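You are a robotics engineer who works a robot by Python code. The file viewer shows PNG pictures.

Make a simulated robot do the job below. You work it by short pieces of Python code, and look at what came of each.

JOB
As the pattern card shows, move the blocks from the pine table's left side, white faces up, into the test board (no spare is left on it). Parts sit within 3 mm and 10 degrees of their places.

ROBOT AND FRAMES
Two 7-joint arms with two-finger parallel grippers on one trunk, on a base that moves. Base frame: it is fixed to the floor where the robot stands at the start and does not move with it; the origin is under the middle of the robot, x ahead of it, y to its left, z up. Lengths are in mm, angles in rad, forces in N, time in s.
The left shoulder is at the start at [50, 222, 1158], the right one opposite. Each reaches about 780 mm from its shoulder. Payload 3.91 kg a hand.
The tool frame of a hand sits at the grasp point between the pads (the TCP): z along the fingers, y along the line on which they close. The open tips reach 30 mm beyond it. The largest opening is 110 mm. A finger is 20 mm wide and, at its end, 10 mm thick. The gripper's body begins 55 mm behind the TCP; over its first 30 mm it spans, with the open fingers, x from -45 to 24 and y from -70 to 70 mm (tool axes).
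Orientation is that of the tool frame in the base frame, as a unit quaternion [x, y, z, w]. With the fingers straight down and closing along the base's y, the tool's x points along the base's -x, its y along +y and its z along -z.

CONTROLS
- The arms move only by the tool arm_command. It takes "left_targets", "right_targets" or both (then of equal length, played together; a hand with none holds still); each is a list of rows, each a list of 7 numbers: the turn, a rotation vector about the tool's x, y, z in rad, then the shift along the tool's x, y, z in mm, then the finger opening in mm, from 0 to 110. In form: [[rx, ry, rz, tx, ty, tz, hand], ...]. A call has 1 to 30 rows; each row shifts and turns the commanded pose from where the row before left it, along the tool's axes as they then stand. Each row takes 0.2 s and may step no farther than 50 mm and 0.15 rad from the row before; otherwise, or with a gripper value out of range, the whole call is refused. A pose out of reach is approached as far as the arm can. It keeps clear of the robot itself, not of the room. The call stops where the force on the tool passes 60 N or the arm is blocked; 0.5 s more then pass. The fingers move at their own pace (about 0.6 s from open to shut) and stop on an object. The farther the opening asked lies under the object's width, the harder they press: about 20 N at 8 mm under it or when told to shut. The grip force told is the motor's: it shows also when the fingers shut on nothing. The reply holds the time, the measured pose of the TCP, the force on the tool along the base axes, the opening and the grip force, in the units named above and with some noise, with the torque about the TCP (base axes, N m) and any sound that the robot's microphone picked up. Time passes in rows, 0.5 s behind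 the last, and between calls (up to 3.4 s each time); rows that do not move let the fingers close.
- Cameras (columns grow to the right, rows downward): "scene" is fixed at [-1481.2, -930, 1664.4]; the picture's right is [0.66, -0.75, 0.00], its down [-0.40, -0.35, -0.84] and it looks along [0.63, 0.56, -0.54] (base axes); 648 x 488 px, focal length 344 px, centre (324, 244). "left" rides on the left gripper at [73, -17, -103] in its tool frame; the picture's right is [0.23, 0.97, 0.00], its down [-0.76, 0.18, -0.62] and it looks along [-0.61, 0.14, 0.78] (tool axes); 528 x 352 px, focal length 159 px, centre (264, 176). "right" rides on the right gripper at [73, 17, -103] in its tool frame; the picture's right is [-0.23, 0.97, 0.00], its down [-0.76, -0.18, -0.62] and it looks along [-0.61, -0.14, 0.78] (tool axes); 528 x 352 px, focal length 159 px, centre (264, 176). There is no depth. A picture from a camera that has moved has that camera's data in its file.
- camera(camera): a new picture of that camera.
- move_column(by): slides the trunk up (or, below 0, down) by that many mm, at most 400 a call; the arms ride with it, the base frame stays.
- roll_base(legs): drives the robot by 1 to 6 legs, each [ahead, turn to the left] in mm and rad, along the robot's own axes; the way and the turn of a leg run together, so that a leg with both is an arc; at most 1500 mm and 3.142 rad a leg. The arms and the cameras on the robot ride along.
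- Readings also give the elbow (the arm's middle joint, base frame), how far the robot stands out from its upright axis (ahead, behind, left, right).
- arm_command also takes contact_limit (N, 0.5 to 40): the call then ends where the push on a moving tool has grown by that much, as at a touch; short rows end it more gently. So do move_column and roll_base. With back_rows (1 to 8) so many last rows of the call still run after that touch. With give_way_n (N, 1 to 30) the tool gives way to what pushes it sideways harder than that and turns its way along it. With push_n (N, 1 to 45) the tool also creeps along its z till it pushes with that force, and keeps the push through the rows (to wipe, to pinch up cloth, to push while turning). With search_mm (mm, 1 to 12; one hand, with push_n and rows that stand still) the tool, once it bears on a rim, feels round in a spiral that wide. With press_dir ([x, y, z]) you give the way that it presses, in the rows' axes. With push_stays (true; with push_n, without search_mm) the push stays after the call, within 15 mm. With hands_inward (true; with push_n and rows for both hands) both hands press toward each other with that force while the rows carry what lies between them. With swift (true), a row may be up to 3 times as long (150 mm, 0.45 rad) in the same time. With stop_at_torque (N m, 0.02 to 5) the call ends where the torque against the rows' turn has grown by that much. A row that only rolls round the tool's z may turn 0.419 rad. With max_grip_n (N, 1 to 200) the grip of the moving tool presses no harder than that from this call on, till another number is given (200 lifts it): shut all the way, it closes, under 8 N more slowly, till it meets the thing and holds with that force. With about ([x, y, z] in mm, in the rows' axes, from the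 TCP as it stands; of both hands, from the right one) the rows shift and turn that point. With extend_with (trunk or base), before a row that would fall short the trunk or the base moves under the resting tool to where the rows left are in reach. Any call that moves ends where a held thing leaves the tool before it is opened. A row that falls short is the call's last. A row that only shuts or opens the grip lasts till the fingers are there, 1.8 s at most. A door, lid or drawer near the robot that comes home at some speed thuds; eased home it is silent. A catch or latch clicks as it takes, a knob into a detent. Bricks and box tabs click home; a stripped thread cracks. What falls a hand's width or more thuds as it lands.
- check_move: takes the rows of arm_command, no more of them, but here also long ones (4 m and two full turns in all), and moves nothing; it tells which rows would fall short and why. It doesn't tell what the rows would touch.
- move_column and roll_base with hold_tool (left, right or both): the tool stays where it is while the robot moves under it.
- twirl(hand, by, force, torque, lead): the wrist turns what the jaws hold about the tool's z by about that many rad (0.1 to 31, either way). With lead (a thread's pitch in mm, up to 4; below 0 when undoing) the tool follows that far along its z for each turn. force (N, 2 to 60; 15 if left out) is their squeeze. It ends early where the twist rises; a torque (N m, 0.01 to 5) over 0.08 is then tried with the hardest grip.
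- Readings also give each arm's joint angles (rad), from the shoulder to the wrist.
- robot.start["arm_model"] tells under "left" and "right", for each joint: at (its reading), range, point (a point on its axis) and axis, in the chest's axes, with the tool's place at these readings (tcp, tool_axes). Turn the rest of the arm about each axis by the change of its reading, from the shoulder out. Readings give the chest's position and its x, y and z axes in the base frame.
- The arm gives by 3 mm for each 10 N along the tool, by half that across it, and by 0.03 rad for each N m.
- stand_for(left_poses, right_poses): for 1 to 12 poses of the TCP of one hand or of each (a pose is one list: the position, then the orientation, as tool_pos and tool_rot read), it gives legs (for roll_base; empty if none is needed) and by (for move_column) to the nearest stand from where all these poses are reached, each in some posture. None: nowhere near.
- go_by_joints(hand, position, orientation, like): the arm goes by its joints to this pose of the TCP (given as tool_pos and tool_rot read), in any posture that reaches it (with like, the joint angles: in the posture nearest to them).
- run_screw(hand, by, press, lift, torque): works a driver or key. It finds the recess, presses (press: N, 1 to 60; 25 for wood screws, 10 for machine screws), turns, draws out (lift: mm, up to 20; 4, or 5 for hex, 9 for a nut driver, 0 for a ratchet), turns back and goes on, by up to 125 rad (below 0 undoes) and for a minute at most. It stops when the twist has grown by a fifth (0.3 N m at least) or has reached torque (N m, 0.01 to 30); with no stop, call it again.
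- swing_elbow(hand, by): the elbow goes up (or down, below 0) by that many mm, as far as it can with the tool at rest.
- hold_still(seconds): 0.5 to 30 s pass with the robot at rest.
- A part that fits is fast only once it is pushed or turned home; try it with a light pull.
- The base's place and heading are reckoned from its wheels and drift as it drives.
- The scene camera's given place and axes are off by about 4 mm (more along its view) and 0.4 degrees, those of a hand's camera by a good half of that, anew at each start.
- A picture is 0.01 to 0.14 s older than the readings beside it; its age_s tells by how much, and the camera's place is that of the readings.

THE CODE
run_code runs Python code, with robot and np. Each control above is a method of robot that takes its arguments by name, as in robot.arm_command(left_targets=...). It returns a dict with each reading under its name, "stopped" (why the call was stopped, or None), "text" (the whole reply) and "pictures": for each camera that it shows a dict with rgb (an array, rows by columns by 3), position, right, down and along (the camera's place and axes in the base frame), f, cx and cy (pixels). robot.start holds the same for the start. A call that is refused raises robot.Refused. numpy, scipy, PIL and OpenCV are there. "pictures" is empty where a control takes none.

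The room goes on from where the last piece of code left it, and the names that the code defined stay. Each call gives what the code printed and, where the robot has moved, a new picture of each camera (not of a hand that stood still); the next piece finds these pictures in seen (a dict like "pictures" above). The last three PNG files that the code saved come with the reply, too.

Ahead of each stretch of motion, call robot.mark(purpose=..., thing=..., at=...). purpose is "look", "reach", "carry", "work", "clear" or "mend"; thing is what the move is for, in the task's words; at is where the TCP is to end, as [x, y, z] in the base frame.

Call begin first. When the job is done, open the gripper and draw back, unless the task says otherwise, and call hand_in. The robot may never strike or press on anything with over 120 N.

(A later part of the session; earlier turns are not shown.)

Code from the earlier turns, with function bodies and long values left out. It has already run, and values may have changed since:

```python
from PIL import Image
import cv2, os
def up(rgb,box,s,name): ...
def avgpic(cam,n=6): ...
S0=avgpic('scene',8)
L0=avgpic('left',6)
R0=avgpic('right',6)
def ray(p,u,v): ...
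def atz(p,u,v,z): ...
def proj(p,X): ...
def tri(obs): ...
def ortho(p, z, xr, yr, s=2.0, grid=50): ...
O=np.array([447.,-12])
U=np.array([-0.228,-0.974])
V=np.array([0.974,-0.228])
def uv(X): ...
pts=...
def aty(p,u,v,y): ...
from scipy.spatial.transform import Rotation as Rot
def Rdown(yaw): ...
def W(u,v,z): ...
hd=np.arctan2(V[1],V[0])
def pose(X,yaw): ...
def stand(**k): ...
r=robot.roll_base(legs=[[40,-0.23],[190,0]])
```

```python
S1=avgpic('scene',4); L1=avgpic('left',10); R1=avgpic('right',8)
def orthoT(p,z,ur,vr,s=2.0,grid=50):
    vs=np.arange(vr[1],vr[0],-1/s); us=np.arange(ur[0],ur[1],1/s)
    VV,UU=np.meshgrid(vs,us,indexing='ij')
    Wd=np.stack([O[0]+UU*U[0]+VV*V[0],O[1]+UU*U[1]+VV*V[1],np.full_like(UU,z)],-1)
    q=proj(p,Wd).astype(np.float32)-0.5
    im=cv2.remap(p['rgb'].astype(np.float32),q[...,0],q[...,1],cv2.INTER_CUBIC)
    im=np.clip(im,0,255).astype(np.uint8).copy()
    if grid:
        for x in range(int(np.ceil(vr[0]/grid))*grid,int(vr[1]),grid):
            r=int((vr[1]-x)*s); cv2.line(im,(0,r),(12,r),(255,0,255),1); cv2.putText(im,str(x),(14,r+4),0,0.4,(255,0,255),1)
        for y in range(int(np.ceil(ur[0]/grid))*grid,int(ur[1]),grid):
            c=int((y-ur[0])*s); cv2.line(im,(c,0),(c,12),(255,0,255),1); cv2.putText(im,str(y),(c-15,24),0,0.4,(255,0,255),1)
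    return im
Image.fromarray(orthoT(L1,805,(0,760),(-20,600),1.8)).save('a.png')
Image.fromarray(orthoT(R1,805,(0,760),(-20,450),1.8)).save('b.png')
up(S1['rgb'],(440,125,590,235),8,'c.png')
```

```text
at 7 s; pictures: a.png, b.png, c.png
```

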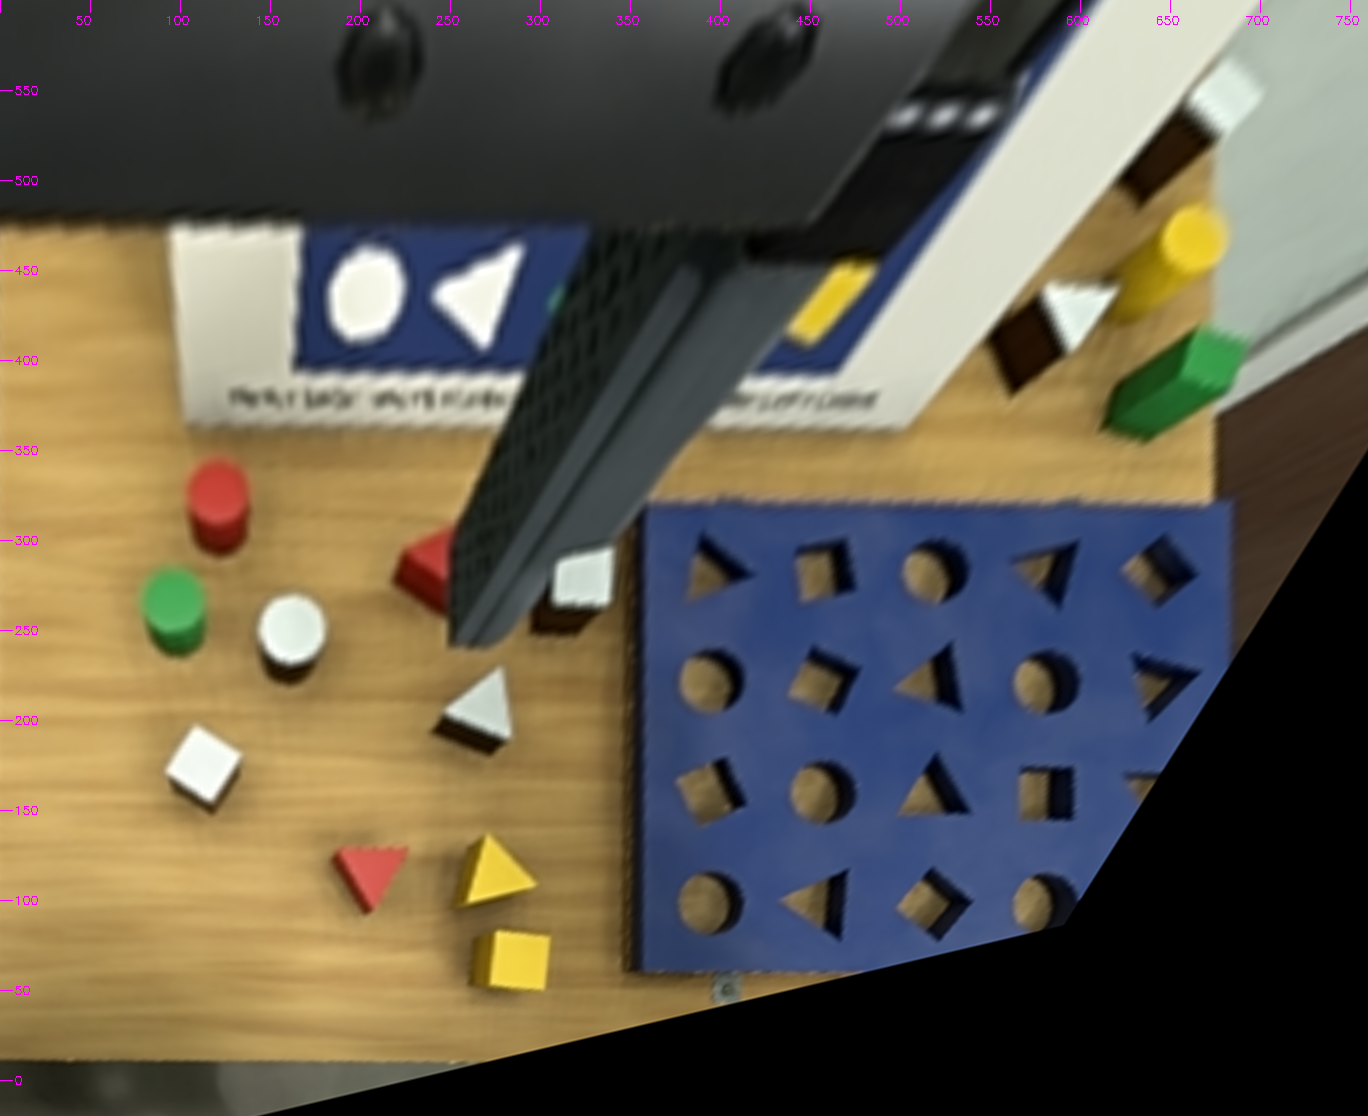

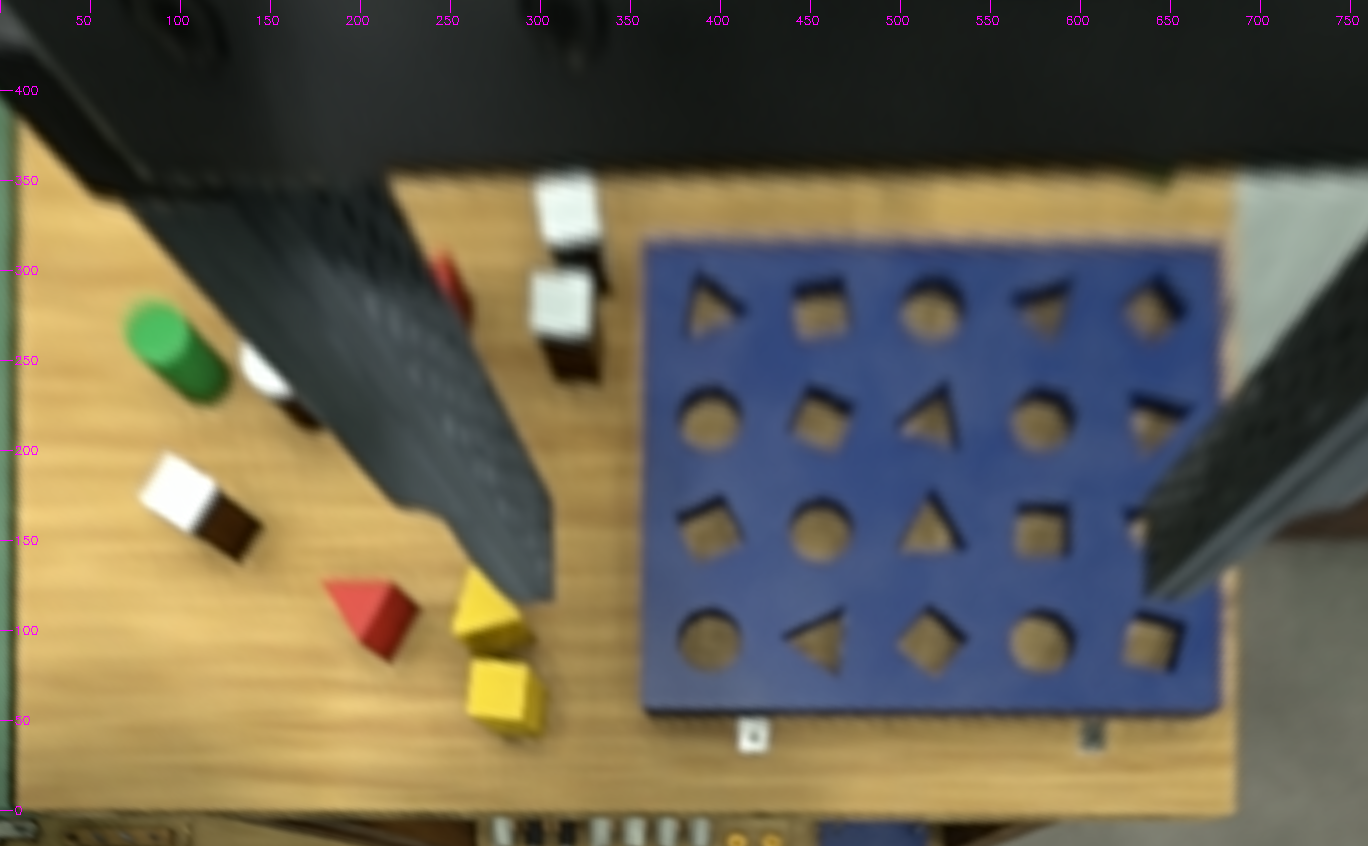

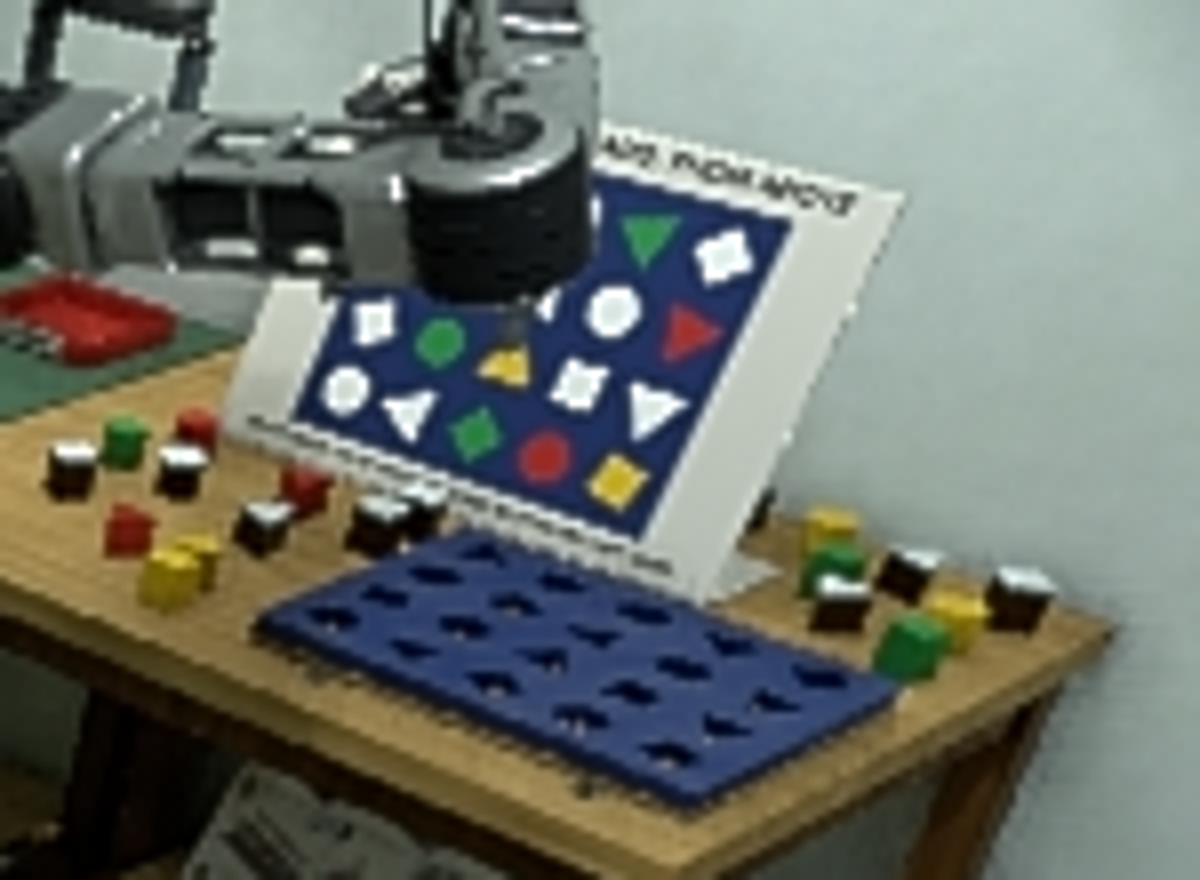

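```python
lib=r'''
import numpy as np, cv2
from scipy.optimize import least_squares
from scipy.spatial import ConvexHull
from scipy.spatial.transform import Rotation as Rot
from PIL import Image
def proj(p,X):
    X=np.asarray(X,float); d=X-p['position']
    return np.stack([p['cx']+p['f']*(d@p['right'])/(d@p['along']),p['cy']+p['f']*(d@p['down'])/(d@p['along'])],-1)
NS={'c':24,'s':4,'t':3}
def poly(shape,size,th):
    # size: circle diameter, square side, triangle side; th: direction of a face normal
    n=NS[shape]
    Rr={'c':size/2*1.0057,'s':size/np.sqrt(2),'t':size/np.sqrt(3)}[shape]
    a=th+np.pi/n+np.arange(n)*2*np.pi/n
    return np.stack([Rr*np.cos(a),Rr*np.sin(a)],1), a+np.pi/n  # edge i: vertex i -> i+1, with normal angle
SS=3
class Win:
    def __init__(s,p,pts,pad=5):
        H,Wd=p['rgb'].shape[:2]
        s.x0=int(max(0,np.floor(pts[:,0].min()-pad-3))); s.x1=int(min(Wd,np.ceil(pts[:,0].max()+pad+3)))
        s.y0=int(max(0,np.floor(pts[:,1].min()-pad-3))); s.y1=int(min(H,np.ceil(pts[:,1].max()+pad+3)))
        s.ok=s.x1-s.x0>6 and s.y1-s.y0>6
        if not s.ok: return
        s.X,s.Y=np.meshgrid(s.x0+(np.arange((s.x1-s.x0)*SS)+.5)/SS,s.y0+(np.arange((s.y1-s.y0)*SS)+.5)/SS)
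        s.X=s.X.astype(np.float32); s.Y=s.Y.astype(np.float32)
        s.img=p['rgb'][s.y0:s.y1,s.x0:s.x1].astype(float)
    def sd(s,q):
        q=np.asarray(q); e=np.roll(q,-1,0)-q; ar=np.sum(q[:,0]*np.roll(q[:,1],-1)-q[:,1]*np.roll(q[:,0],-1))
        sg=1 if ar>0 else -1; d=np.full(s.X.shape,1e4,np.float32)
        for a,b in zip(q,e):
            L=np.hypot(*b)
            if L<1e-6: continue
            k=sg/L
            d=np.minimum(d,np.float32(k*b[0])*(s.Y-np.float32(a[1]))-np.float32(k*b[1])*(s.X-np.float32(a[0])))
        return d
    def cov(s,q): return np.clip(s.sd(q)*SS+.5,0,1)
    def down(s,c,sig):
        if sig>0: c=cv2.GaussianBlur(c.astype(np.float32),(0,0),sig*SS,borderType=cv2.BORDER_REPLICATE)
        return c.reshape(s.y1-s.y0,SS,s.x1-s.x0,SS).mean((1,3))
def hull(q): return q[ConvexHull(q).vertices]
def prism(shape,size,x,y,th,z0,z1,T=None):
    q,na=poly(shape,size,th); n=len(q)
    top=np.c_[q+[x,y],np.full(n,z1)]; bot=np.c_[q+[x,y],np.full(n,z0)]; N=np.c_[np.cos(na),np.sin(na),np.zeros(n)]
    if T is not None:
        Rm,t=T; top=top@Rm.T+t; bot=bot@Rm.T+t; N=N@Rm.T
    return top,bot,N,na
def layers(p,w,kind,shape,top,bot,N,na):
    a=proj(p,top); b=proj(p,bot); n=len(a); ct=w.cov(a); out=[]
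    gx=(w.X-w.X.mean())/20; gy=(w.Y-w.Y.mean())/20
    if kind=='block':
        cs=w.cov(hull(np.r_[a,b])); side=np.clip(cs-ct,0,1); out=[1-cs,(1-cs)*gx,(1-cs)*gy,ct]; vis=[i for i in range(n) if (p['position']-top[i])@N[i]>0]
    else:
        cf=np.minimum(ct,w.cov(b)); side=ct-cf; out=[1-ct,(1-ct)*gx,(1-ct)*gy,cf,cf*gx,cf*gy]; vis=[i for i in range(n) if (p['position']-top[i])@N[i]<0]
    if shape=='c':
        c=a.mean(0); d=b.mean(0)-c; d=d/(np.linalg.norm(d)+1e-9); t=((w.X-c[0])*d[1]-(w.Y-c[1])*d[0]); t=t/np.abs((a-c)@[d[1],-d[0]]).max()
        out+=[side,side*t,side*t*t]
    elif vis:
        D=np.array([w.sd([a[i],a[(i+1)%n],b[(i+1)%n],b[i]]) for i in vis]); E=np.exp(np.clip((D-D.max(0))*SS*2,-30,0)); E/=E.sum(0)
        out+=[side*e for e in E]
    return out
def fit(p,kind,shape,par,free=('x','y','th'),mask=None,pad=4,T=None,sig=None,show=None,rounds=2,others=()):
    par=dict(par); sig=sig or p.get('sig',0.8); free=[f for f in free if not(shape=='c' and f=='th')]
    step={'x':1,'y':1,'th':0.05,'size':1,'z0':1,'z1':1,'sig':.2,'dz':1,'rx':.05,'ry':.05}; par.setdefault('sig',sig); par.setdefault('dz',0)
    def geo(q): return prism(shape,q['size'],q['x'],q['y'],q['th'],q['z0']+q['dz'],q['z1']+q['dz'],T)
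    for it in range(rounds):
        top,bot,N,na=geo(par); pts=proj(p,np.r_[top,bot] if kind=='block' else top)
        if ((top-p['position'])@p['along']).min()<10: return None
        w=Win(p,pts,pad)
        if not w.ok: return None
        m=w.down((w.sd(hull(pts))>-pad).astype(np.float32),0)>.5; full=m.sum()
        if mask is not None: m&=mask[w.y0:w.y1,w.x0:w.x1]
        for o in others:
            m&=~(w.down((w.sd(o)>-2.0).astype(np.float32),0)>.5)|(w.down((w.sd(proj(p,top))>0).astype(np.float32),0)>.5 if kind=='block' else False)
        if m.sum()<25: return None
        Yv=w.img[m]
        def model(v):
            q=dict(par)
            for f,a in zip(free,v): q[f]=par[f]+a*step[f]
            B=np.stack([w.down(l,max(q['sig'],.2)) for l in layers(p,w,kind,shape,*geo(q))],-1)
            A=B[m]; C=np.linalg.solve(A.T@A+1e-3*np.eye(A.shape[1]),A.T@Yv)
            return q,B,C,(A@C-Yv).ravel()
        def jac(v):
            return np.stack([(model(v+e*.08)[3]-model(v-e*.08)[3])/.16 for e in np.eye(len(v))],1)
        s=least_squares(lambda v:model(v)[3],np.zeros(len(free)),jac=jac,loss='soft_l1',f_scale=8,max_nfev=14,xtol=1e-3,ftol=1e-4,x_scale=1.0,bounds=(-12,12))
        par,B,C,res=model(s.x)
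    par['rms']=float(np.sqrt(np.mean(res**2))); par['vis']=float(m.sum()/max(full,1)); par['C']=C
    a=proj(p,geo(par)[0]); H,Wd=p['rgb'].shape[:2]
    par['inside']=bool(a[:,0].min()>1 and a[:,1].min()>1 and a[:,0].max()<Wd-1 and a[:,1].max()<H-1)
    if show is not None:
        k=6; im=cv2.resize(np.clip(w.img,0,255).astype(np.uint8),None,fx=k,fy=k,interpolation=cv2.INTER_CUBIC)
        mm=cv2.resize(m.astype(np.uint8),None,fx=k,fy=k,interpolation=cv2.INTER_NEAREST)>0
        im[~mm]=(im[~mm]*.6+[0,40,0]).astype(np.uint8)
        top,bot,_,_=geo(par)
        for Q,c in ((bot,(0,255,255)),(top,(255,0,255))):
            cv2.polylines(im,[np.round(((proj(p,Q)-[w.x0,w.y0])*k-.5)*16).astype(np.int32)],True,c,1,cv2.LINE_AA,4)
        show.append(im)
    return par
def sheet(ims,name,Wd=1300):
    rows=[];cur=[];x=0
    for im in ims:
        if x+im.shape[1]>Wd and cur: rows.append(cur);cur=[];x=0
        cur.append(im);x+=im.shape[1]+4
    rows.append(cur); Ht=sum(max(i.shape[0] for i in r)+4 for r in rows); Wm=max(sum(i.shape[1]+4 for i in r) for r in rows)
    S=np.zeros((Ht,Wm,3),np.uint8);y=0
    for r in rows:
        x=0
        for i in r: S[y:y+i.shape[0],x:x+i.shape[1]]=i;x+=i.shape[1]+4
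        y+=max(i.shape[0] for i in r)+4
    Image.fromarray(S).save(name)
'''
open('lib.py','w').write(lib); exec(lib)
def polymask(polys):
    m=np.ones((352,528),np.uint8)
    for q in polys: cv2.fillPoly(m,[np.array(q,np.int32)],0)
    return cv2.erode(m,np.ones((5,5),np.uint8))>0
MR0=polymask([[(0,352),(60,350),(118,262),(145,217),(405,178),(431,192),(445,230),(528,310),(528,352)],[(153,217),(178,176),(188,172),(202,152),(210,153),(215,168),(198,215)],[(329,127),(342,124),(353,138),(365,138),(407,178),(357,190),(329,146)]])
ML0=polymask([[(0,352),(95,210),(110,185),(130,175),(382,216),(412,260),(472,352)],[(135,178),(168,139),(181,138),(193,126),(204,127),(204,145),(183,188)],[(315,170),(321,153),(331,154),(340,172),(350,178),(375,216),(330,212)]])
SH=['tscts','cstct','sctst','ctscs']  # rows from the rear (card's top) to the front
ang0=[[ -8+180,5,0,-13,45],[0,-27,8,0,188],[20,0,-85,0,90],[0,-6,42,0,-12]]
def hole_uv(i,j): return 395+62*j, 282-62*i
def tw(a): return np.radians(a)+np.arctan2(U[1],U[0])  # angle from +u (ccw seen from above) to base angle
import time; t0=time.time()
L1['sig']=0.6;R1['sig']=1.0;L0['sig']=0.6;R0['sig']=1.0
HF={}
for nm,p,mk,off in (('L1',L1,ML0,(0,2)),('R1',R1,MR0,(-1,-3))):
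    ims=[]
    for i in range(4):
        for j in range(5):
            u,v=hole_uv(i,j); X=W(u+off[0],v+off[1],805); s=SH[i][j]
            f=fit(p,'hole',s,dict(x=X[0],y=X[1],th=tw(ang0[i][j]),size={'c':36,'s':31,'t':42}[s],z0=791,z1=805),free=('x','y','th','size','z0','sig'),mask=mk,show=ims,pad=3)
            if f and f['inside'] and f['vis']>.9:
                HF[nm,i,j]=f; print(nm,i,j,s,np.round([(np.array([f['x'],f['y']])-O)@U,(np.array([f['x'],f['y']])-O)@V,np.degrees(f['th']-tw(0)),f['size'],f['z0'],f['sig'],f['rms']],2))
    sheet(ims,nm+'.png')
print(time.time()-t0)
```

```text
L1 0 0 t [3.9633e+02 2.8407e+02 1.7032e+02 3.8390e+01 7.9457e+02 6.7000e-01
 4.3100e+00]
L1 0 1 s [4.5818e+02 2.8396e+02 1.0210e+01 2.9330e+01 7.9331e+02 6.3000e-01
 4.5100e+00]
L1 0 2 c [5.2022e+02 2.8310e+02 0.0000e+00 3.5200e+01 7.9348e+02 5.9000e-01
 4.9600e+00]
L1 0 3 t [ 5.8320e+02  2.8399e+02 -1.5200e+01  4.0210e+01  7.9191e+02  6.1000e-01
  4.2900e+00]
L1 0 4 s [6.4435e+02 2.8251e+02 3.8470e+01 3.0210e+01 7.9192e+02 6.3000e-01
 4.8500e+00]
L1 1 0 c [3.9585e+02 2.2211e+02 0.0000e+00 3.4860e+01 7.9445e+02 6.8000e-01
 4.8800e+00]
L1 1 1 s [ 4.5806e+02  2.2161e+02 -2.5210e+01  2.9220e+01  7.9377e+02  7.0000e-01
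  4.9300e+00]
L1 1 2 t [5.2015e+02 2.2225e+02 9.5900e+00 3.9420e+01 7.9258e+02 6.0000e-01
 4.5700e+00]
L1 1 3 c [5.8195e+02 2.2129e+02 0.0000e+00 3.5410e+01 7.9237e+02 5.9000e-01
 4.9600e+00]
L1 1 4 t [6.4496e+02 2.2100e+02 1.9504e+02 3.9990e+01 7.9221e+02 6.1000e-01
 4.8200e+00]
L1 2 0 s [3.9535e+02 1.6007e+02 2.5300e+01 2.9350e+01 7.9422e+02 7.1000e-01
 5.7100e+00]
L1 2 1 c [4.5754e+02 1.5992e+02 0.0000e+00 3.5000e+01 7.9314e+02 7.0000e-01
 5.8700e+00]
L1 2 2 t [ 5.1954e+02  1.5986e+02 -9.0200e+01  4.0000e+01  7.9243e+02  6.6000e-01
  4.5900e+00]
L1 2 3 s [ 5.8161e+02  1.5960e+02 -2.1000e-01  2.9610e+01  7.9220e+02  5.5000e-01
  4.9700e+00]
L1 3 0 c [3.9505e+02 9.8500e+01 0.0000e+00 3.5190e+01 7.9321e+02 6.9000e-01
 5.2200e+00]
L1 3 1 t [ 4.5738e+02  9.8470e+01 -5.3000e+00  4.0420e+01  7.9244e+02  6.2000e-01
  5.2100e+00]
L1 3 2 s [5.1941e+02 9.7640e+01 5.0010e+01 2.9690e+01 7.9213e+02 6.3000e-01
 6.0200e+00]
R1 0 0 t [394.04 279.63 171.52  38.81 798.3    0.87   4.49]
R1 0 1 s [456.89 278.59   7.48  29.84 796.34   0.92   2.8 ]
R1 0 2 c [518.5  278.76   0.    35.75 795.01   0.84   2.79]
R1 0 3 t [581.43 278.65 -15.64  37.87 797.69   0.89   3.06]
R1 0 4 s [640.74 278.22  39.45  26.89 798.3    1.05   3.3 ]
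R1 1 0 c [394.66 217.45   0.    34.83 797.16   0.89   3.37]
R1 1 1 s [456.   217.56 -25.2   28.42 797.19   0.91   3.33]
R1 1 2 t [518.5  217.72  10.03  39.22 798.97   0.8    3.37]
R1 1 3 c [579.88 216.82   0.    33.86 798.06   0.89   3.18]
R1 2 0 s [394.41 156.32  23.61  29.3  795.98   0.88   3.54]
R1 2 1 c [456.49 155.62   0.    34.3  799.04   0.92   3.22]
R1 2 2 t [517.39 156.19 -90.24  39.45 798.84   0.95   3.48]
R1 2 3 s [579.85 155.36  -1.08  29.33 796.16   0.85   3.04]
R1 3 0 c [394.18  94.43   0.    34.48 798.16   0.91   2.78]
R1 3 1 t [456.52  94.33  -5.39  39.5  797.06   0.92   3.66]
R1 3 2 s [517.74  93.76  47.85  28.52 798.59   1.     3.76]
R1 3 3 c [579.42  93.62   0.    34.88 796.91   0.92   3.23]
18.763307094573975
at 7 s; pictures: L1.png, R1.png
```

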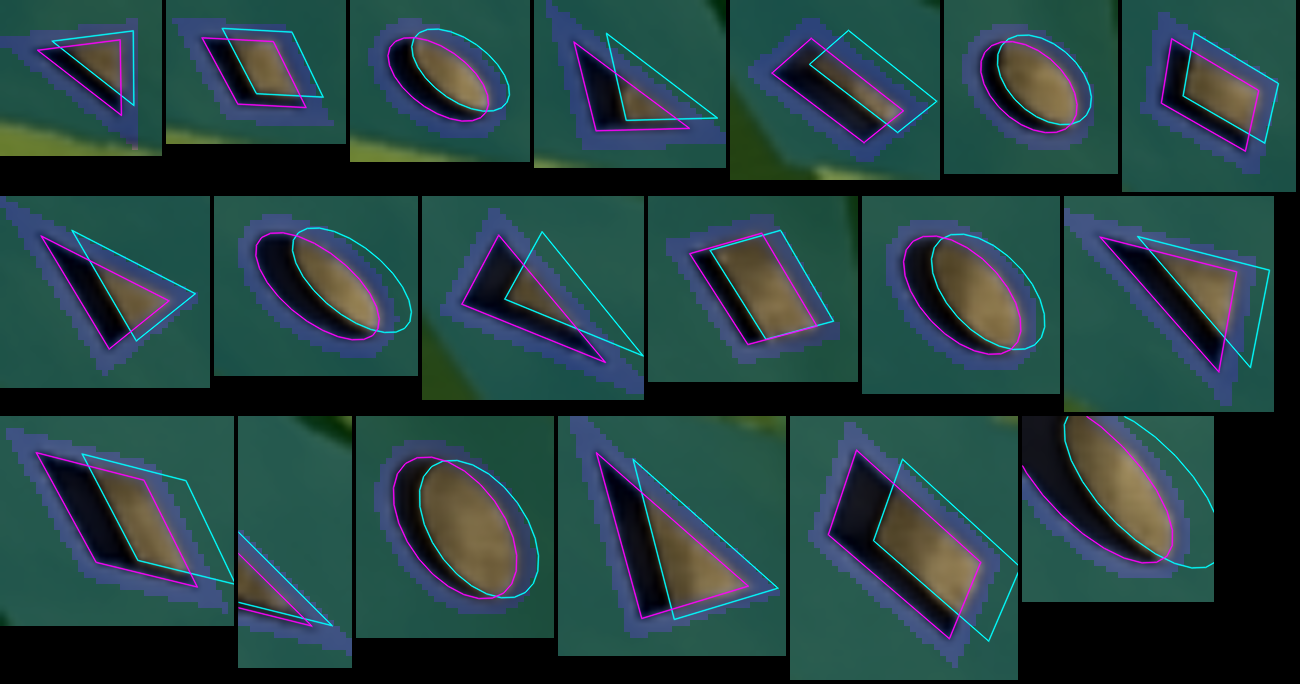

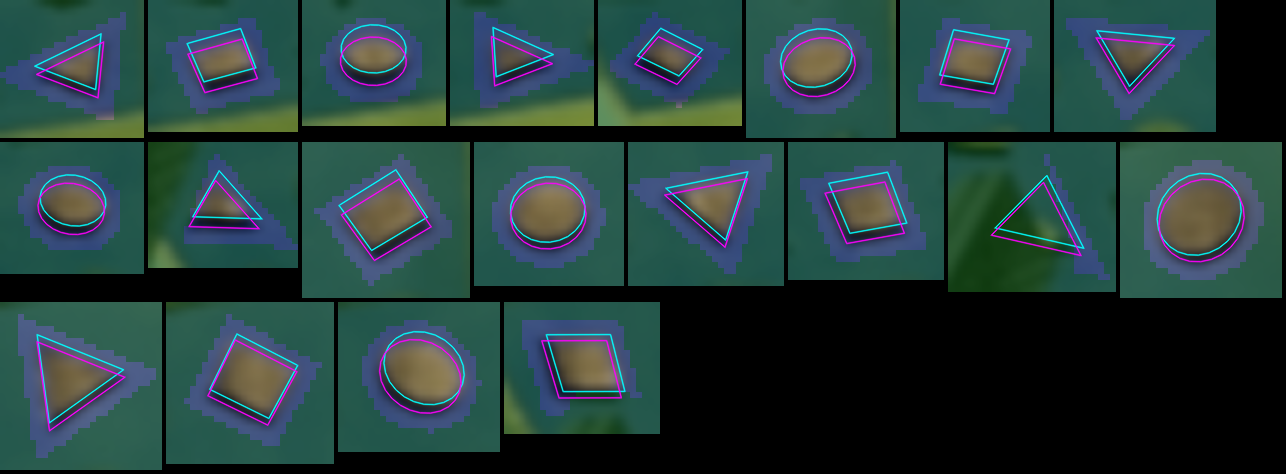

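```python
np.set_printoptions(suppress=True,linewidth=160)
lib=lib.replace("Yv=w.img[m]","G=p.get('gam',2.2); g0=np.clip(w.img[m],0,255)/255; Yv=g0**G; wt=255/(G*np.maximum(g0,.22)**(G-1))")
lib=lib.replace("A=B[m]; C=np.linalg.solve(A.T@A+1e-3*np.eye(A.shape[1]),A.T@Yv)","A=B[m].astype(float); C=np.stack([np.linalg.solve((A*wt[:,c:c+1]**2).T@A+1*np.eye(A.shape[1]),(A*wt[:,c:c+1]**2).T@Yv[:,c]) for c in range(3)],1)")
lib=lib.replace("return q,B,C,(A@C-Yv).ravel()","return q,B,C,((A@C-Yv)*wt).ravel()")
exec(lib)
HANG=[[170,10,0,-15,40],[0,-25,10,0,195],[25,0,-90,0,90],[0,-5,50,0,-10]]
def fuv(f): return [(np.array([f['x'],f['y']])-O)@U,(np.array([f['x'],f['y']])-O)@V]
for G in (1.0,2.2):
  for nm,p,mk,off in (('L1',L1,ML0,(0,2)),('R1',R1,MR0,(-1,-3))):
    p['gam']=G
    for i,j in ((0,2),(1,2),(2,3),(3,0),(1,1)):
            u,v=hole_uv(i,j); X=W(u+off[0],v+off[1],805); s=SH[i][j]
            f=fit(p,'hole',s,dict(x=X[0],y=X[1],th=tw(HANG[i][j]),size={'c':36,'s':30,'t':41}[s],z0=792,z1=805),free=('x','y','th','size','z0','sig'),mask=mk,pad=3)
            print(G,nm,i,j,s,np.round(fuv(f)+[np.degrees(f['th']-tw(0)),f['size'],f['z0'],f['sig'],f['rms']],2))
```

```text
1.0 L1 0 2 c [520.22 283.1    0.    35.2  793.48   0.59   4.96]
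1.0 L1 1 2 t [520.15 222.25   9.59  39.42 792.59   0.6    4.57]
1.0 L1 2 3 s [581.61 159.6   -0.21  29.61 792.2    0.55   4.97]
1.0 L1 3 0 c [395.05  98.5    0.    35.19 793.21   0.69   5.23]
1.0 L1 1 1 s [458.06 221.61 -25.2   29.22 793.78   0.7    4.93]
1.0 R1 0 2 c [518.5  278.76   0.    35.75 795.01   0.84   2.79]
1.0 R1 1 2 t [518.51 217.72   9.95  39.31 798.87   0.79   3.37]
1.0 R1 2 3 s [579.84 155.36  -1.08  29.31 796.17   0.85   3.04]
1.0 R1 3 0 c [394.18  94.42   0.    34.46 798.29   0.92   2.78]
1.0 R1 1 1 s [456.   217.56 -25.19  28.43 797.19   0.91   3.33]
2.2 L1 0 2 c [520.91 283.42   0.    36.06 790.93   0.52   4.49]
2.2 L1 1 2 t [520.44 222.12   9.73  41.73 790.64   0.56   3.34]
2.2 L1 2 3 s [581.98 159.46  -0.47  30.35 790.76   0.54   4.06]
2.2 L1 3 0 c [395.65  98.57   0.    35.73 790.59   0.62   4.88]
2.2 L1 1 1 s [458.46 221.9  -25.1   30.46 790.47   0.6    4.2 ]
2.2 R1 0 2 c [518.93 280.2    0.    36.53 790.29   0.79   3.32]
2.2 R1 1 2 t [518.59 218.65  10.03  42.12 793.38   0.73   3.42]
2.2 R1 2 3 s [580.34 156.18  -0.78  30.74 790.57   0.79   2.97]
2.2 R1 3 0 c [393.98  95.19   0.    36.31 789.9    0.82   2.96]
2.2 R1 1 1 s [456.27 218.96 -26.25  29.76 790.8    0.87   3.51]
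at 7 s; pictures: none, as the robot has not moved
```

```python
B0={'ysq':('s',287,66,-3),'ytri':('t',274,114,-85+120),'rtri':('t',204,116,90),'wtri':('t',268,203,7),'wsq1':('s',113,175,-35),'wcyl':('c',162,247,0),'gcyl':('c',97,262,0),'rcyl':('c',121,320,0),'wsq2':('s',319,273,0),'wsq3':('s',320,325,8),'rsq':('s',240,288,-30)}
BF={}
for nm,p,mk in (('L1',L1,ML0),('R1',R1,MR0)):
    ims=[]
    for k,(s,u,v,a) in B0.items():
        X=W(u-2,v-4,0)
        if k=='ytri': a=-73
        f=fit(p,'block',s,dict(x=X[0],y=X[1],th=tw(a),size={'c':33,'s':28,'t':38}[s],z0=791,z1=820),free=('x','y','th','size','z1'),mask=mk,pad=3,show=ims,sig={'L1':.56,'R1':.8}[nm],rounds=3)
        if f: BF[nm,k]=f; print(nm,k,np.round(fuv(f)+[np.degrees(f['th']-tw(0)),f['size'],f['z1'],f['rms'],f['vis']],2))
    sheet(ims,nm+'.png')
```

```text
L1 ysq [285.78  66.03  -6.62  29.61 812.64   6.71   1.  ]
L1 ytri [266.77 110.06 -76.    38.09 831.1   10.34   1.  ]
L1 rtri [202.82 113.43  91.15  37.17 827.86   8.28   1.  ]
L1 wtri [263.42 200.87   8.23  38.69 822.85   7.4    0.99]
L1 wsq1 [113.86 168.97 -33.08  28.8  827.33   6.94   1.  ]
L1 wcyl [161.06 242.66   0.    34.52 821.26   8.14   1.  ]
L1 gcyl [ 97.33 258.21   0.    34.52 820.42   6.27   1.  ]
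L1 rcyl [121.46 315.29   0.    33.91 821.54   6.96   1.  ]
L1 wsq2 [313.53 267.79  -3.01  28.76 827.07   6.85   0.55]
L1 rsq [239.09 285.46 -41.83  27.22 822.58   9.99   0.55]
R1 ysq [290.1   54.32  -4.82  28.21 840.03  11.04   1.  ]
R1 ytri [279.56  99.53 -74.24  37.42 834.21  19.09   0.82]
R1 rtri [210.32 106.89  90.23  37.77 823.94   7.56   1.  ]
R1 wsq1 [118.26 162.45 -32.77  29.32 827.08   6.67   1.  ]
R1 wcyl [168.05 237.72   0.    40.07 822.92   7.84   0.18]
R1 gcyl [102.35 250.67   0.    33.98 822.19   7.55   1.  ]
R1 wsq2 [318.22 261.35  -2.19  29.49 827.46  13.11   1.  ]
R1 wsq3 [324.18 308.91   8.95  28.06 828.78  40.87   0.59]
R1 rsq [237.93 291.96 -50.64  32.17 814.45   4.1    0.14]
at 7 s; pictures: L1.png, R1.png
```

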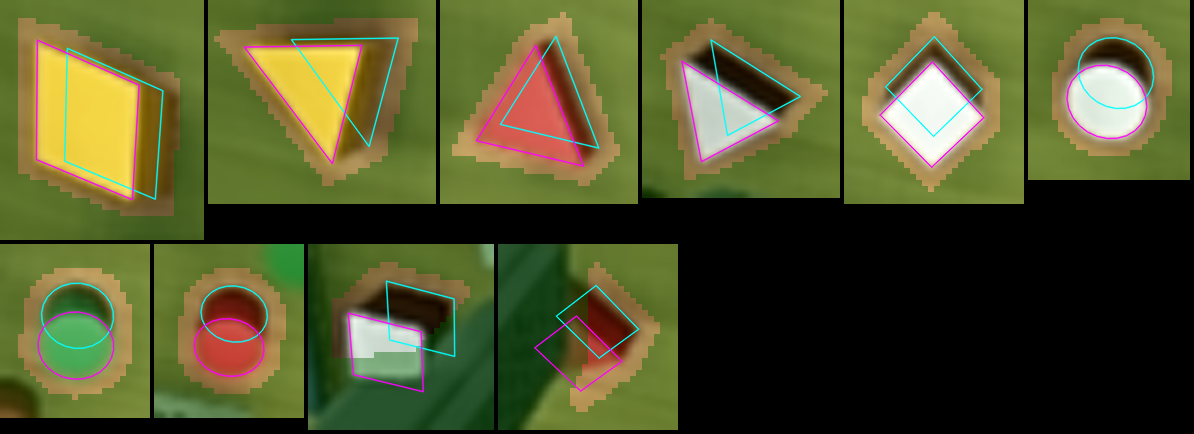

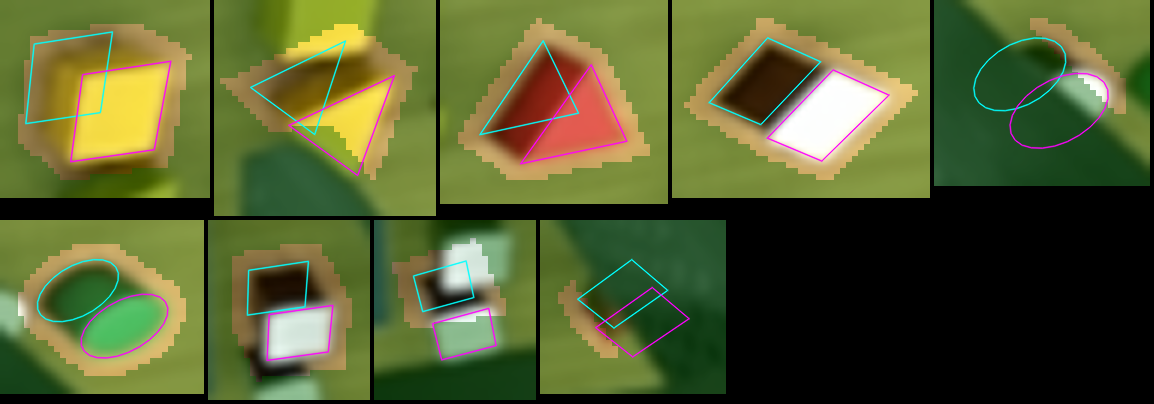

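```python
for i in range(3):
    r=robot.camera(camera='right'); print({k:v for k,v in r.items() if k in('t','right_tool_pos','right_tool_rot')}, r['pictures']['right']['position'],r['pictures']['right']['right'],r['pictures']['right']['along'])
print(r.keys()); print(r['text'])
r=robot.check_move(right_targets=[[0,0,1.0,-100,0,0,60]]); print(r)
r=robot.check_move(right_targets=[[0,0,1.0,-600,0,0,60]]); print(r['text'])
r=robot.check_move(right_targets=[[0,0,-1.0,0,0,0,60]]); print(r['text'])
print(open('now.json').read()[:1500])
```

```text
{} [ 284.1 -417.  1187. ] [0.4416 0.8972 0.0001] [ 0.559  -0.275  -0.7822]
{} [ 284.1 -417.  1187. ] [0.4416 0.8972 0.0001] [ 0.559  -0.275  -0.7822]
{} [ 284.1 -417.  1187. ] [0.4416 0.8972 0.0001] [ 0.559  -0.275  -0.7822]
dict_keys(['stopped', 'text', 'taken', 'pictures'])
taken
{'stopped': None, 'text': 'every row is in reach', 'every row is in reach': '', 'pictures': {}}
right hand would fall short: row 1 (row 1: joint 1, 2 at its end (1 is at the shoulder); short by 312.0 mm and 0.524 rad; no clear posture reaches the last pose from here; it does with the base 450.0 mm ahead and 0.0 to the left; with extend_with the robot looks for a place from which the rows are in reach)
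right hand would fall short: row 1 (row 1: joint 6, 7 at its end (1 is at the shoulder); short by 2.0 mm and 0.401 rad; another posture of the arm reaches the last pose; with extend_with the robot looks for a place from which the rows are in reach)
{"scene": "pics/036_scene", "right": "pics/036_right", "left": "pics/036_left"}
at 7 s; pictures: scene
```

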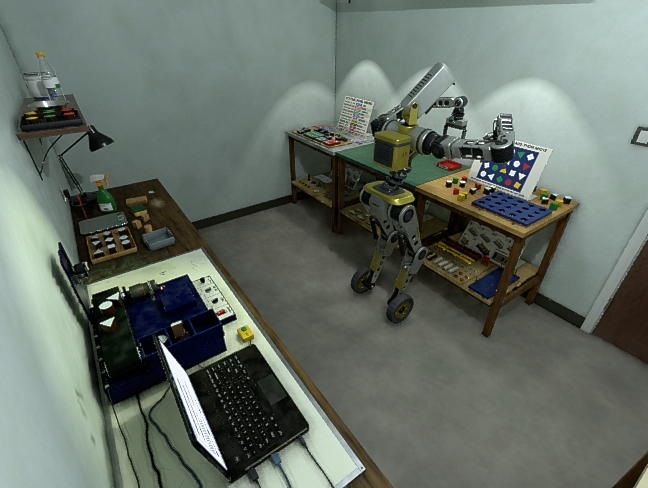

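```python
robot.mark(purpose='reach',thing='blocks on the pine table\'s left side',at=[535,-292,1086])
r=robot.roll_base(legs=[[0,0.524]])
print(r['text']); last=r
```

```text
t: 8.5
left_tool_pos: [546.0, 53.4, 1104.6]
left_tool_rot: [-0.143, 0.99, 0.001, 0.001]
left_wrist_force: [0.5, -1.2, -0.4]
left_ft_torque: [0.02, -0.02, -0.03]
left_width: 110.0
left_finger_force: 0.0
left_joint angles: [1.888, 0.143, -1.504, 1.501, 1.878, -1.7, 1.391]
left_elbow: [398.0, 299.5, 1253.1]
right_tool_pos: [533.3, -296.4, 1084.4]
right_tool_rot: [-0.143, 0.99, 0.0, 0.0]
right_wrist_force: [0.2, 0.1, 0.3]
right_ft_torque: [0.02, 0.0, 0.01]
right_width: 110.0
right_finger_force: 0.0
right_joint angles: [0.314, 1.737, 0.047, 2.194, -1.225, 1.768, -2.506]
right_elbow: [348.6, -508.2, 1213.0]
trunk travel left (down, up): [-400.0, 82.0]
robot x, y, heading: [147.7, -28.8, 0.288]
stands out: [447.0, 293.0, 300.0, 583.0]
chest position: [150.9, -30.3, 1159.2]
chest axes: [[0.959, 0.2835, 0.0001], [-0.2835, 0.959, 0.0002], [0.0, -0.0002, 1.0]]
stops so far: 1
at 9 s; pictures: scene, right, left
```

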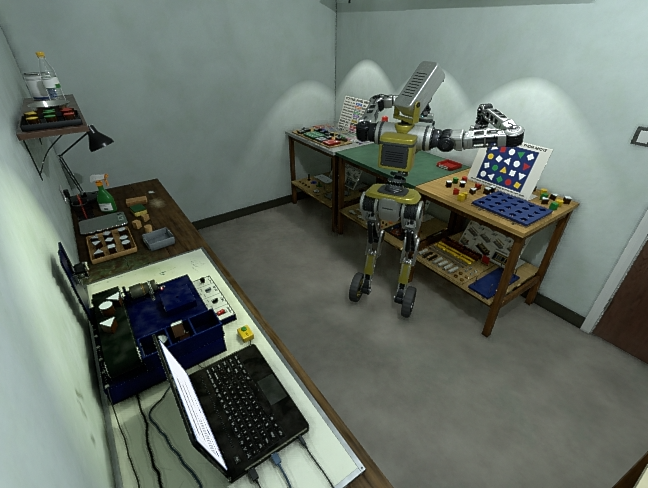

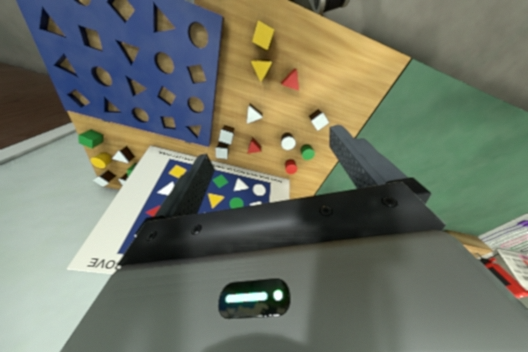

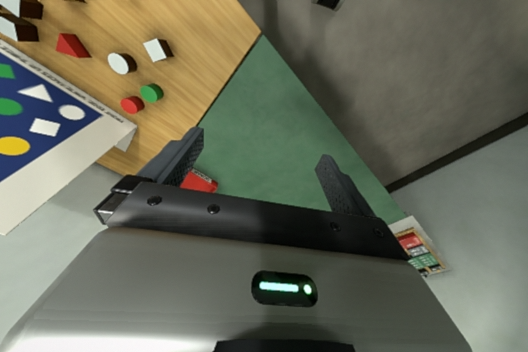

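```python
S2=avgpic('scene',4); L2=avgpic('left',10); R2=avgpic('right',8); L2['sig']=.56; R2['sig']=.8
Image.fromarray(orthoT(R2,812,(0,760),(-20,600),1.8)).save('a.png')
Image.fromarray(np.rot90(np.array(Image.fromarray(L2['rgb'][0:250,0:260].astype(np.uint8)).resize((1170,1125),Image.BICUBIC)),2)).save('b.png')
up(S2['rgb'],(440,125,590,235),8,'c.png')
```

```text
at 9 s; pictures: a.png, b.png, c.png
```

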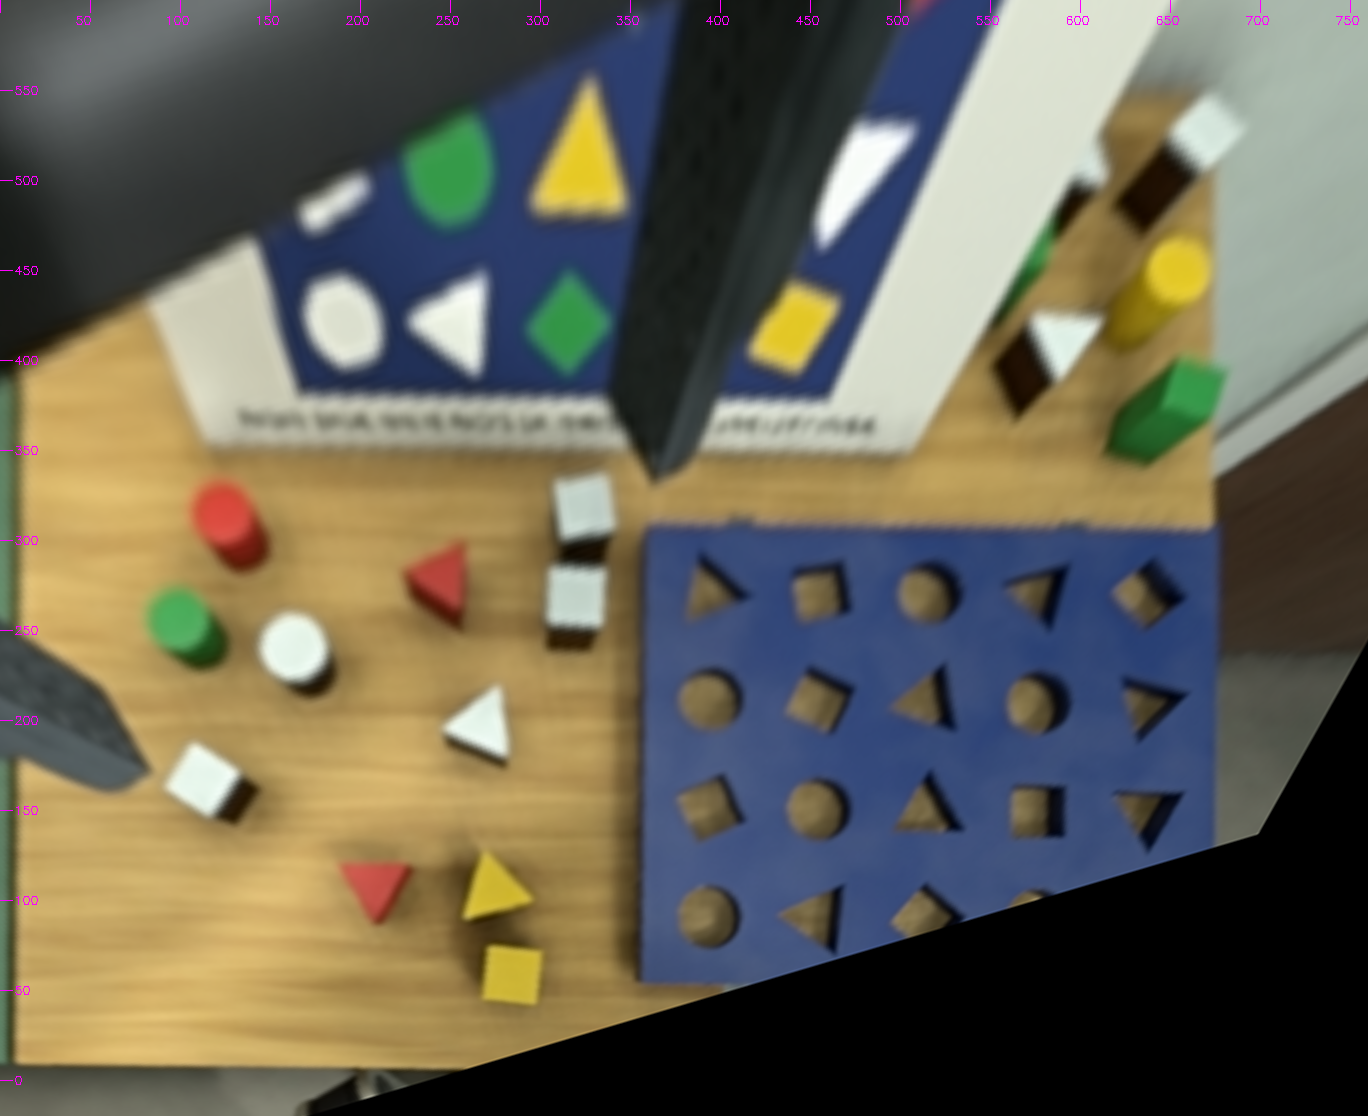

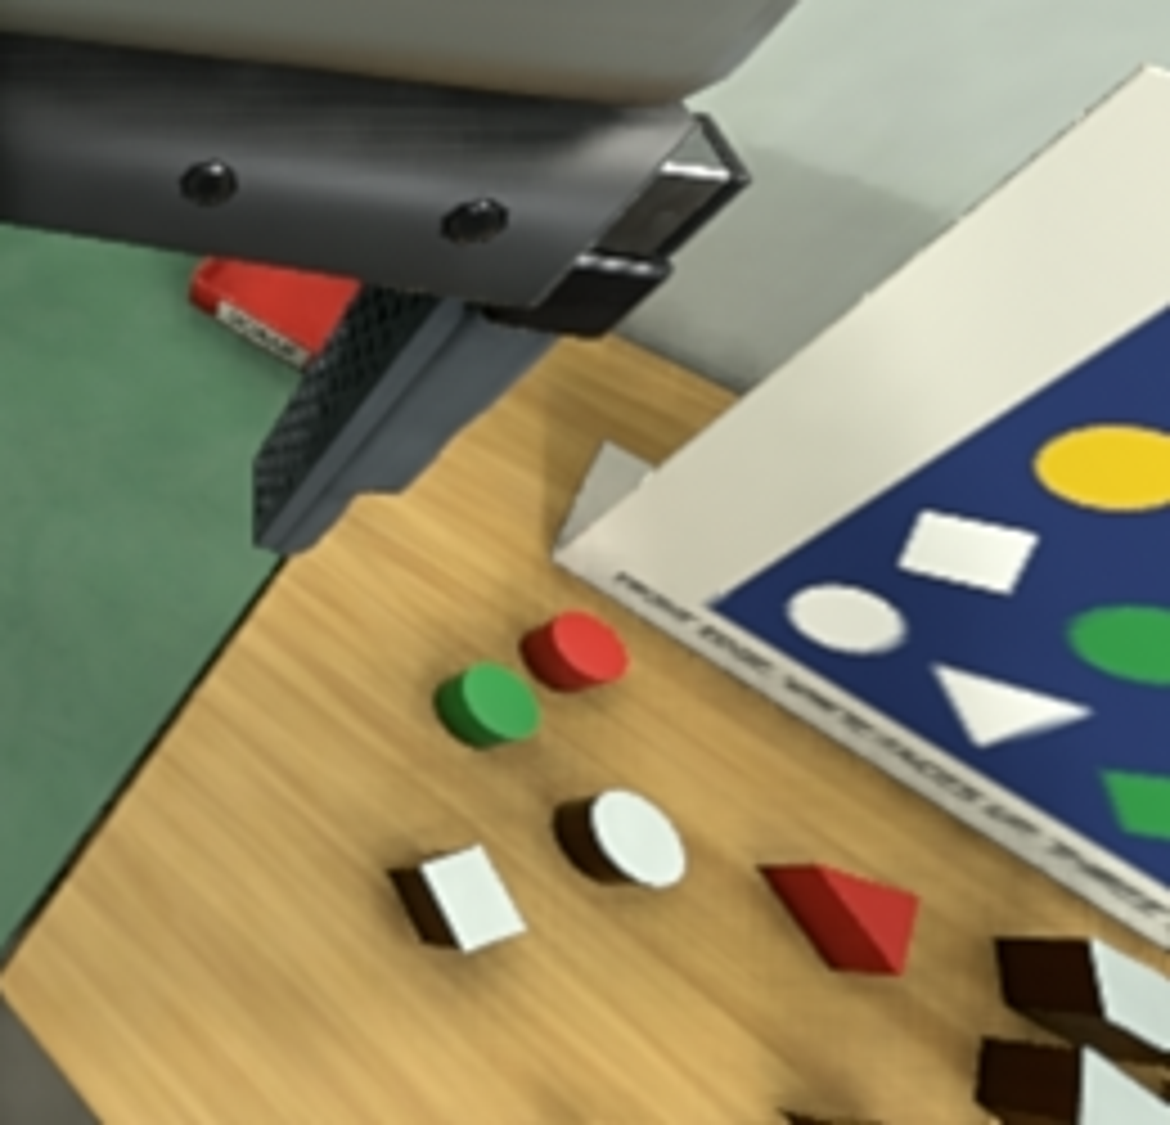

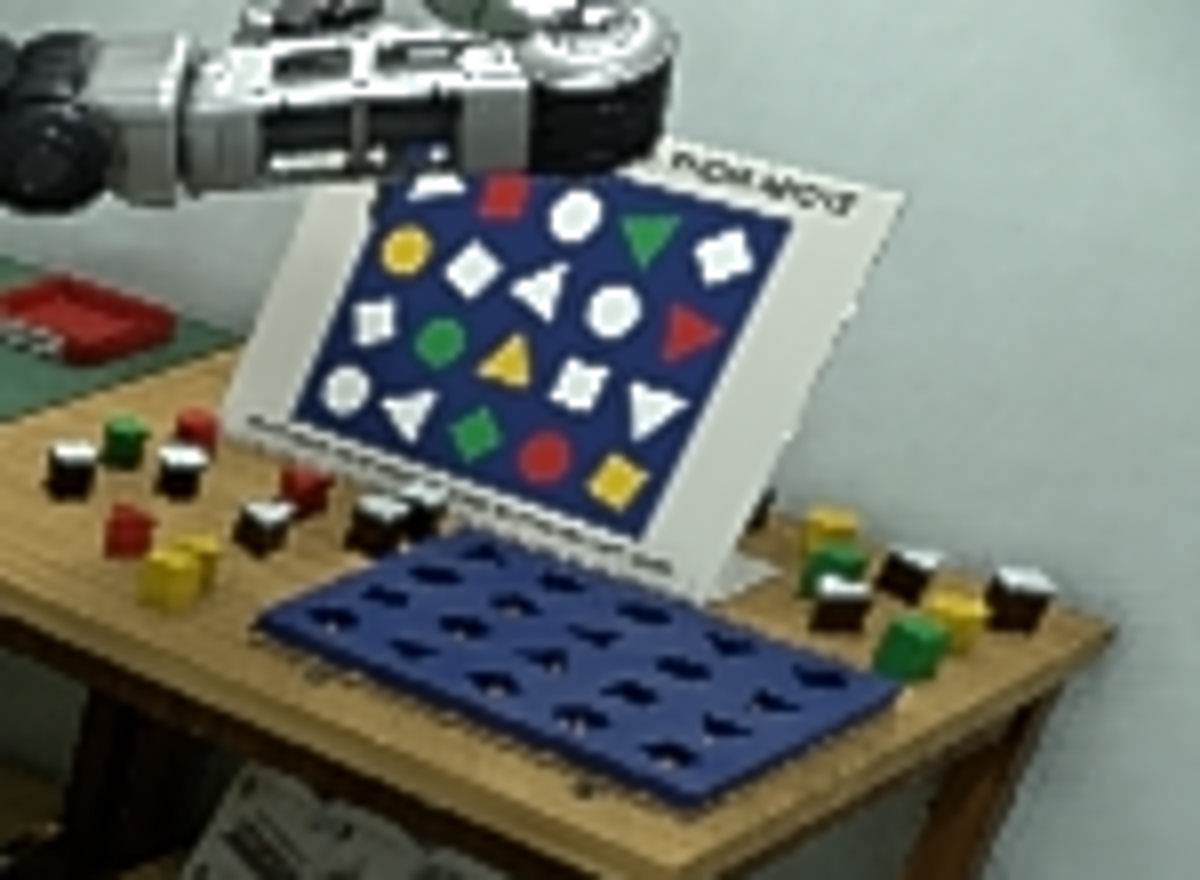

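```python
def Rc(p): 
    M=np.stack([p['right'],p['down'],p['along']],1); u_,_,vt=np.linalg.svd(M); return u_@vt
Ms=[];ts=[]
for p,pos,q in ((R0,robot.start['right_tool_pos'],robot.start['right_tool_rot']),(R1,[351.7,-449.6,1085.9],[0.113,0.994,0,0]),(R2,last['right_tool_pos'],last['right_tool_rot'])):
    Rt=Rot.from_quat(q).as_matrix(); Ms.append(Rt.T@Rc(p)); ts.append(Rt.T@(p['position']-pos))
print(np.round(Ms,4),np.round(ts,2))
MC=Rot.from_matrix(Ms).mean().as_matrix(); print(MC)
ptool=dict(position=np.mean(ts,0),right=MC[:,0],down=MC[:,1],along=MC[:,2],f=159.2,cx=264.,cy=176.,rgb=R2['rgb'])
im=cv2.resize(R1['rgb'][110:240,130:460].astype(np.uint8),None,fx=4,fy=4,interpolation=cv2.INTER_CUBIC)
def fingerpts(w,s):
    tip=[(x,s*(w/2+y),z) for x in (-10,10) for (y,z) in ((0,30),(10,30),(10,10),(0,10))]
    up_=[(x,s*(w/2+y),z) for x in (-11,11) for (y,z) in ((0,10),(10,10),(18,-2),(24,-58),(0,-58))]
    return np.array(tip,float),np.array(up_,float)
for s in (-1,1):
    for Q in fingerpts(110,s):
        q=hull(proj(ptool,Q)); cv2.polylines(im,[np.round((q-[130,110])*4*16).astype(np.int32)],True,(255,0,255),1,cv2.LINE_AA,4)
Image.fromarray(im).save('a.png')
```

```text
[[[-0.2265 -0.7628 -0.6057]
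  [ 0.974  -0.1765 -0.1419]
  [ 0.0013 -0.6221  0.7829]]

 [[-0.2289 -0.7614 -0.6065]
  [ 0.9735 -0.1791 -0.1425]
  [-0.0001 -0.623   0.7822]]

 [[-0.2266 -0.7614 -0.6073]
  [ 0.974  -0.1766 -0.142 ]
  [ 0.0009 -0.6237  0.7816]]] [[  72.     19.2  -101.34]
 [  73.19   16.59 -101.1 ]
 [  73.78   18.85 -101.1 ]]
[[-0.22732326 -0.76187148 -0.6065278 ]
 [ 0.97381911 -0.17740581 -0.14213908]
 [ 0.00069015 -0.62295989  0.78225348]]
at 9 s; pictures: a.png
```

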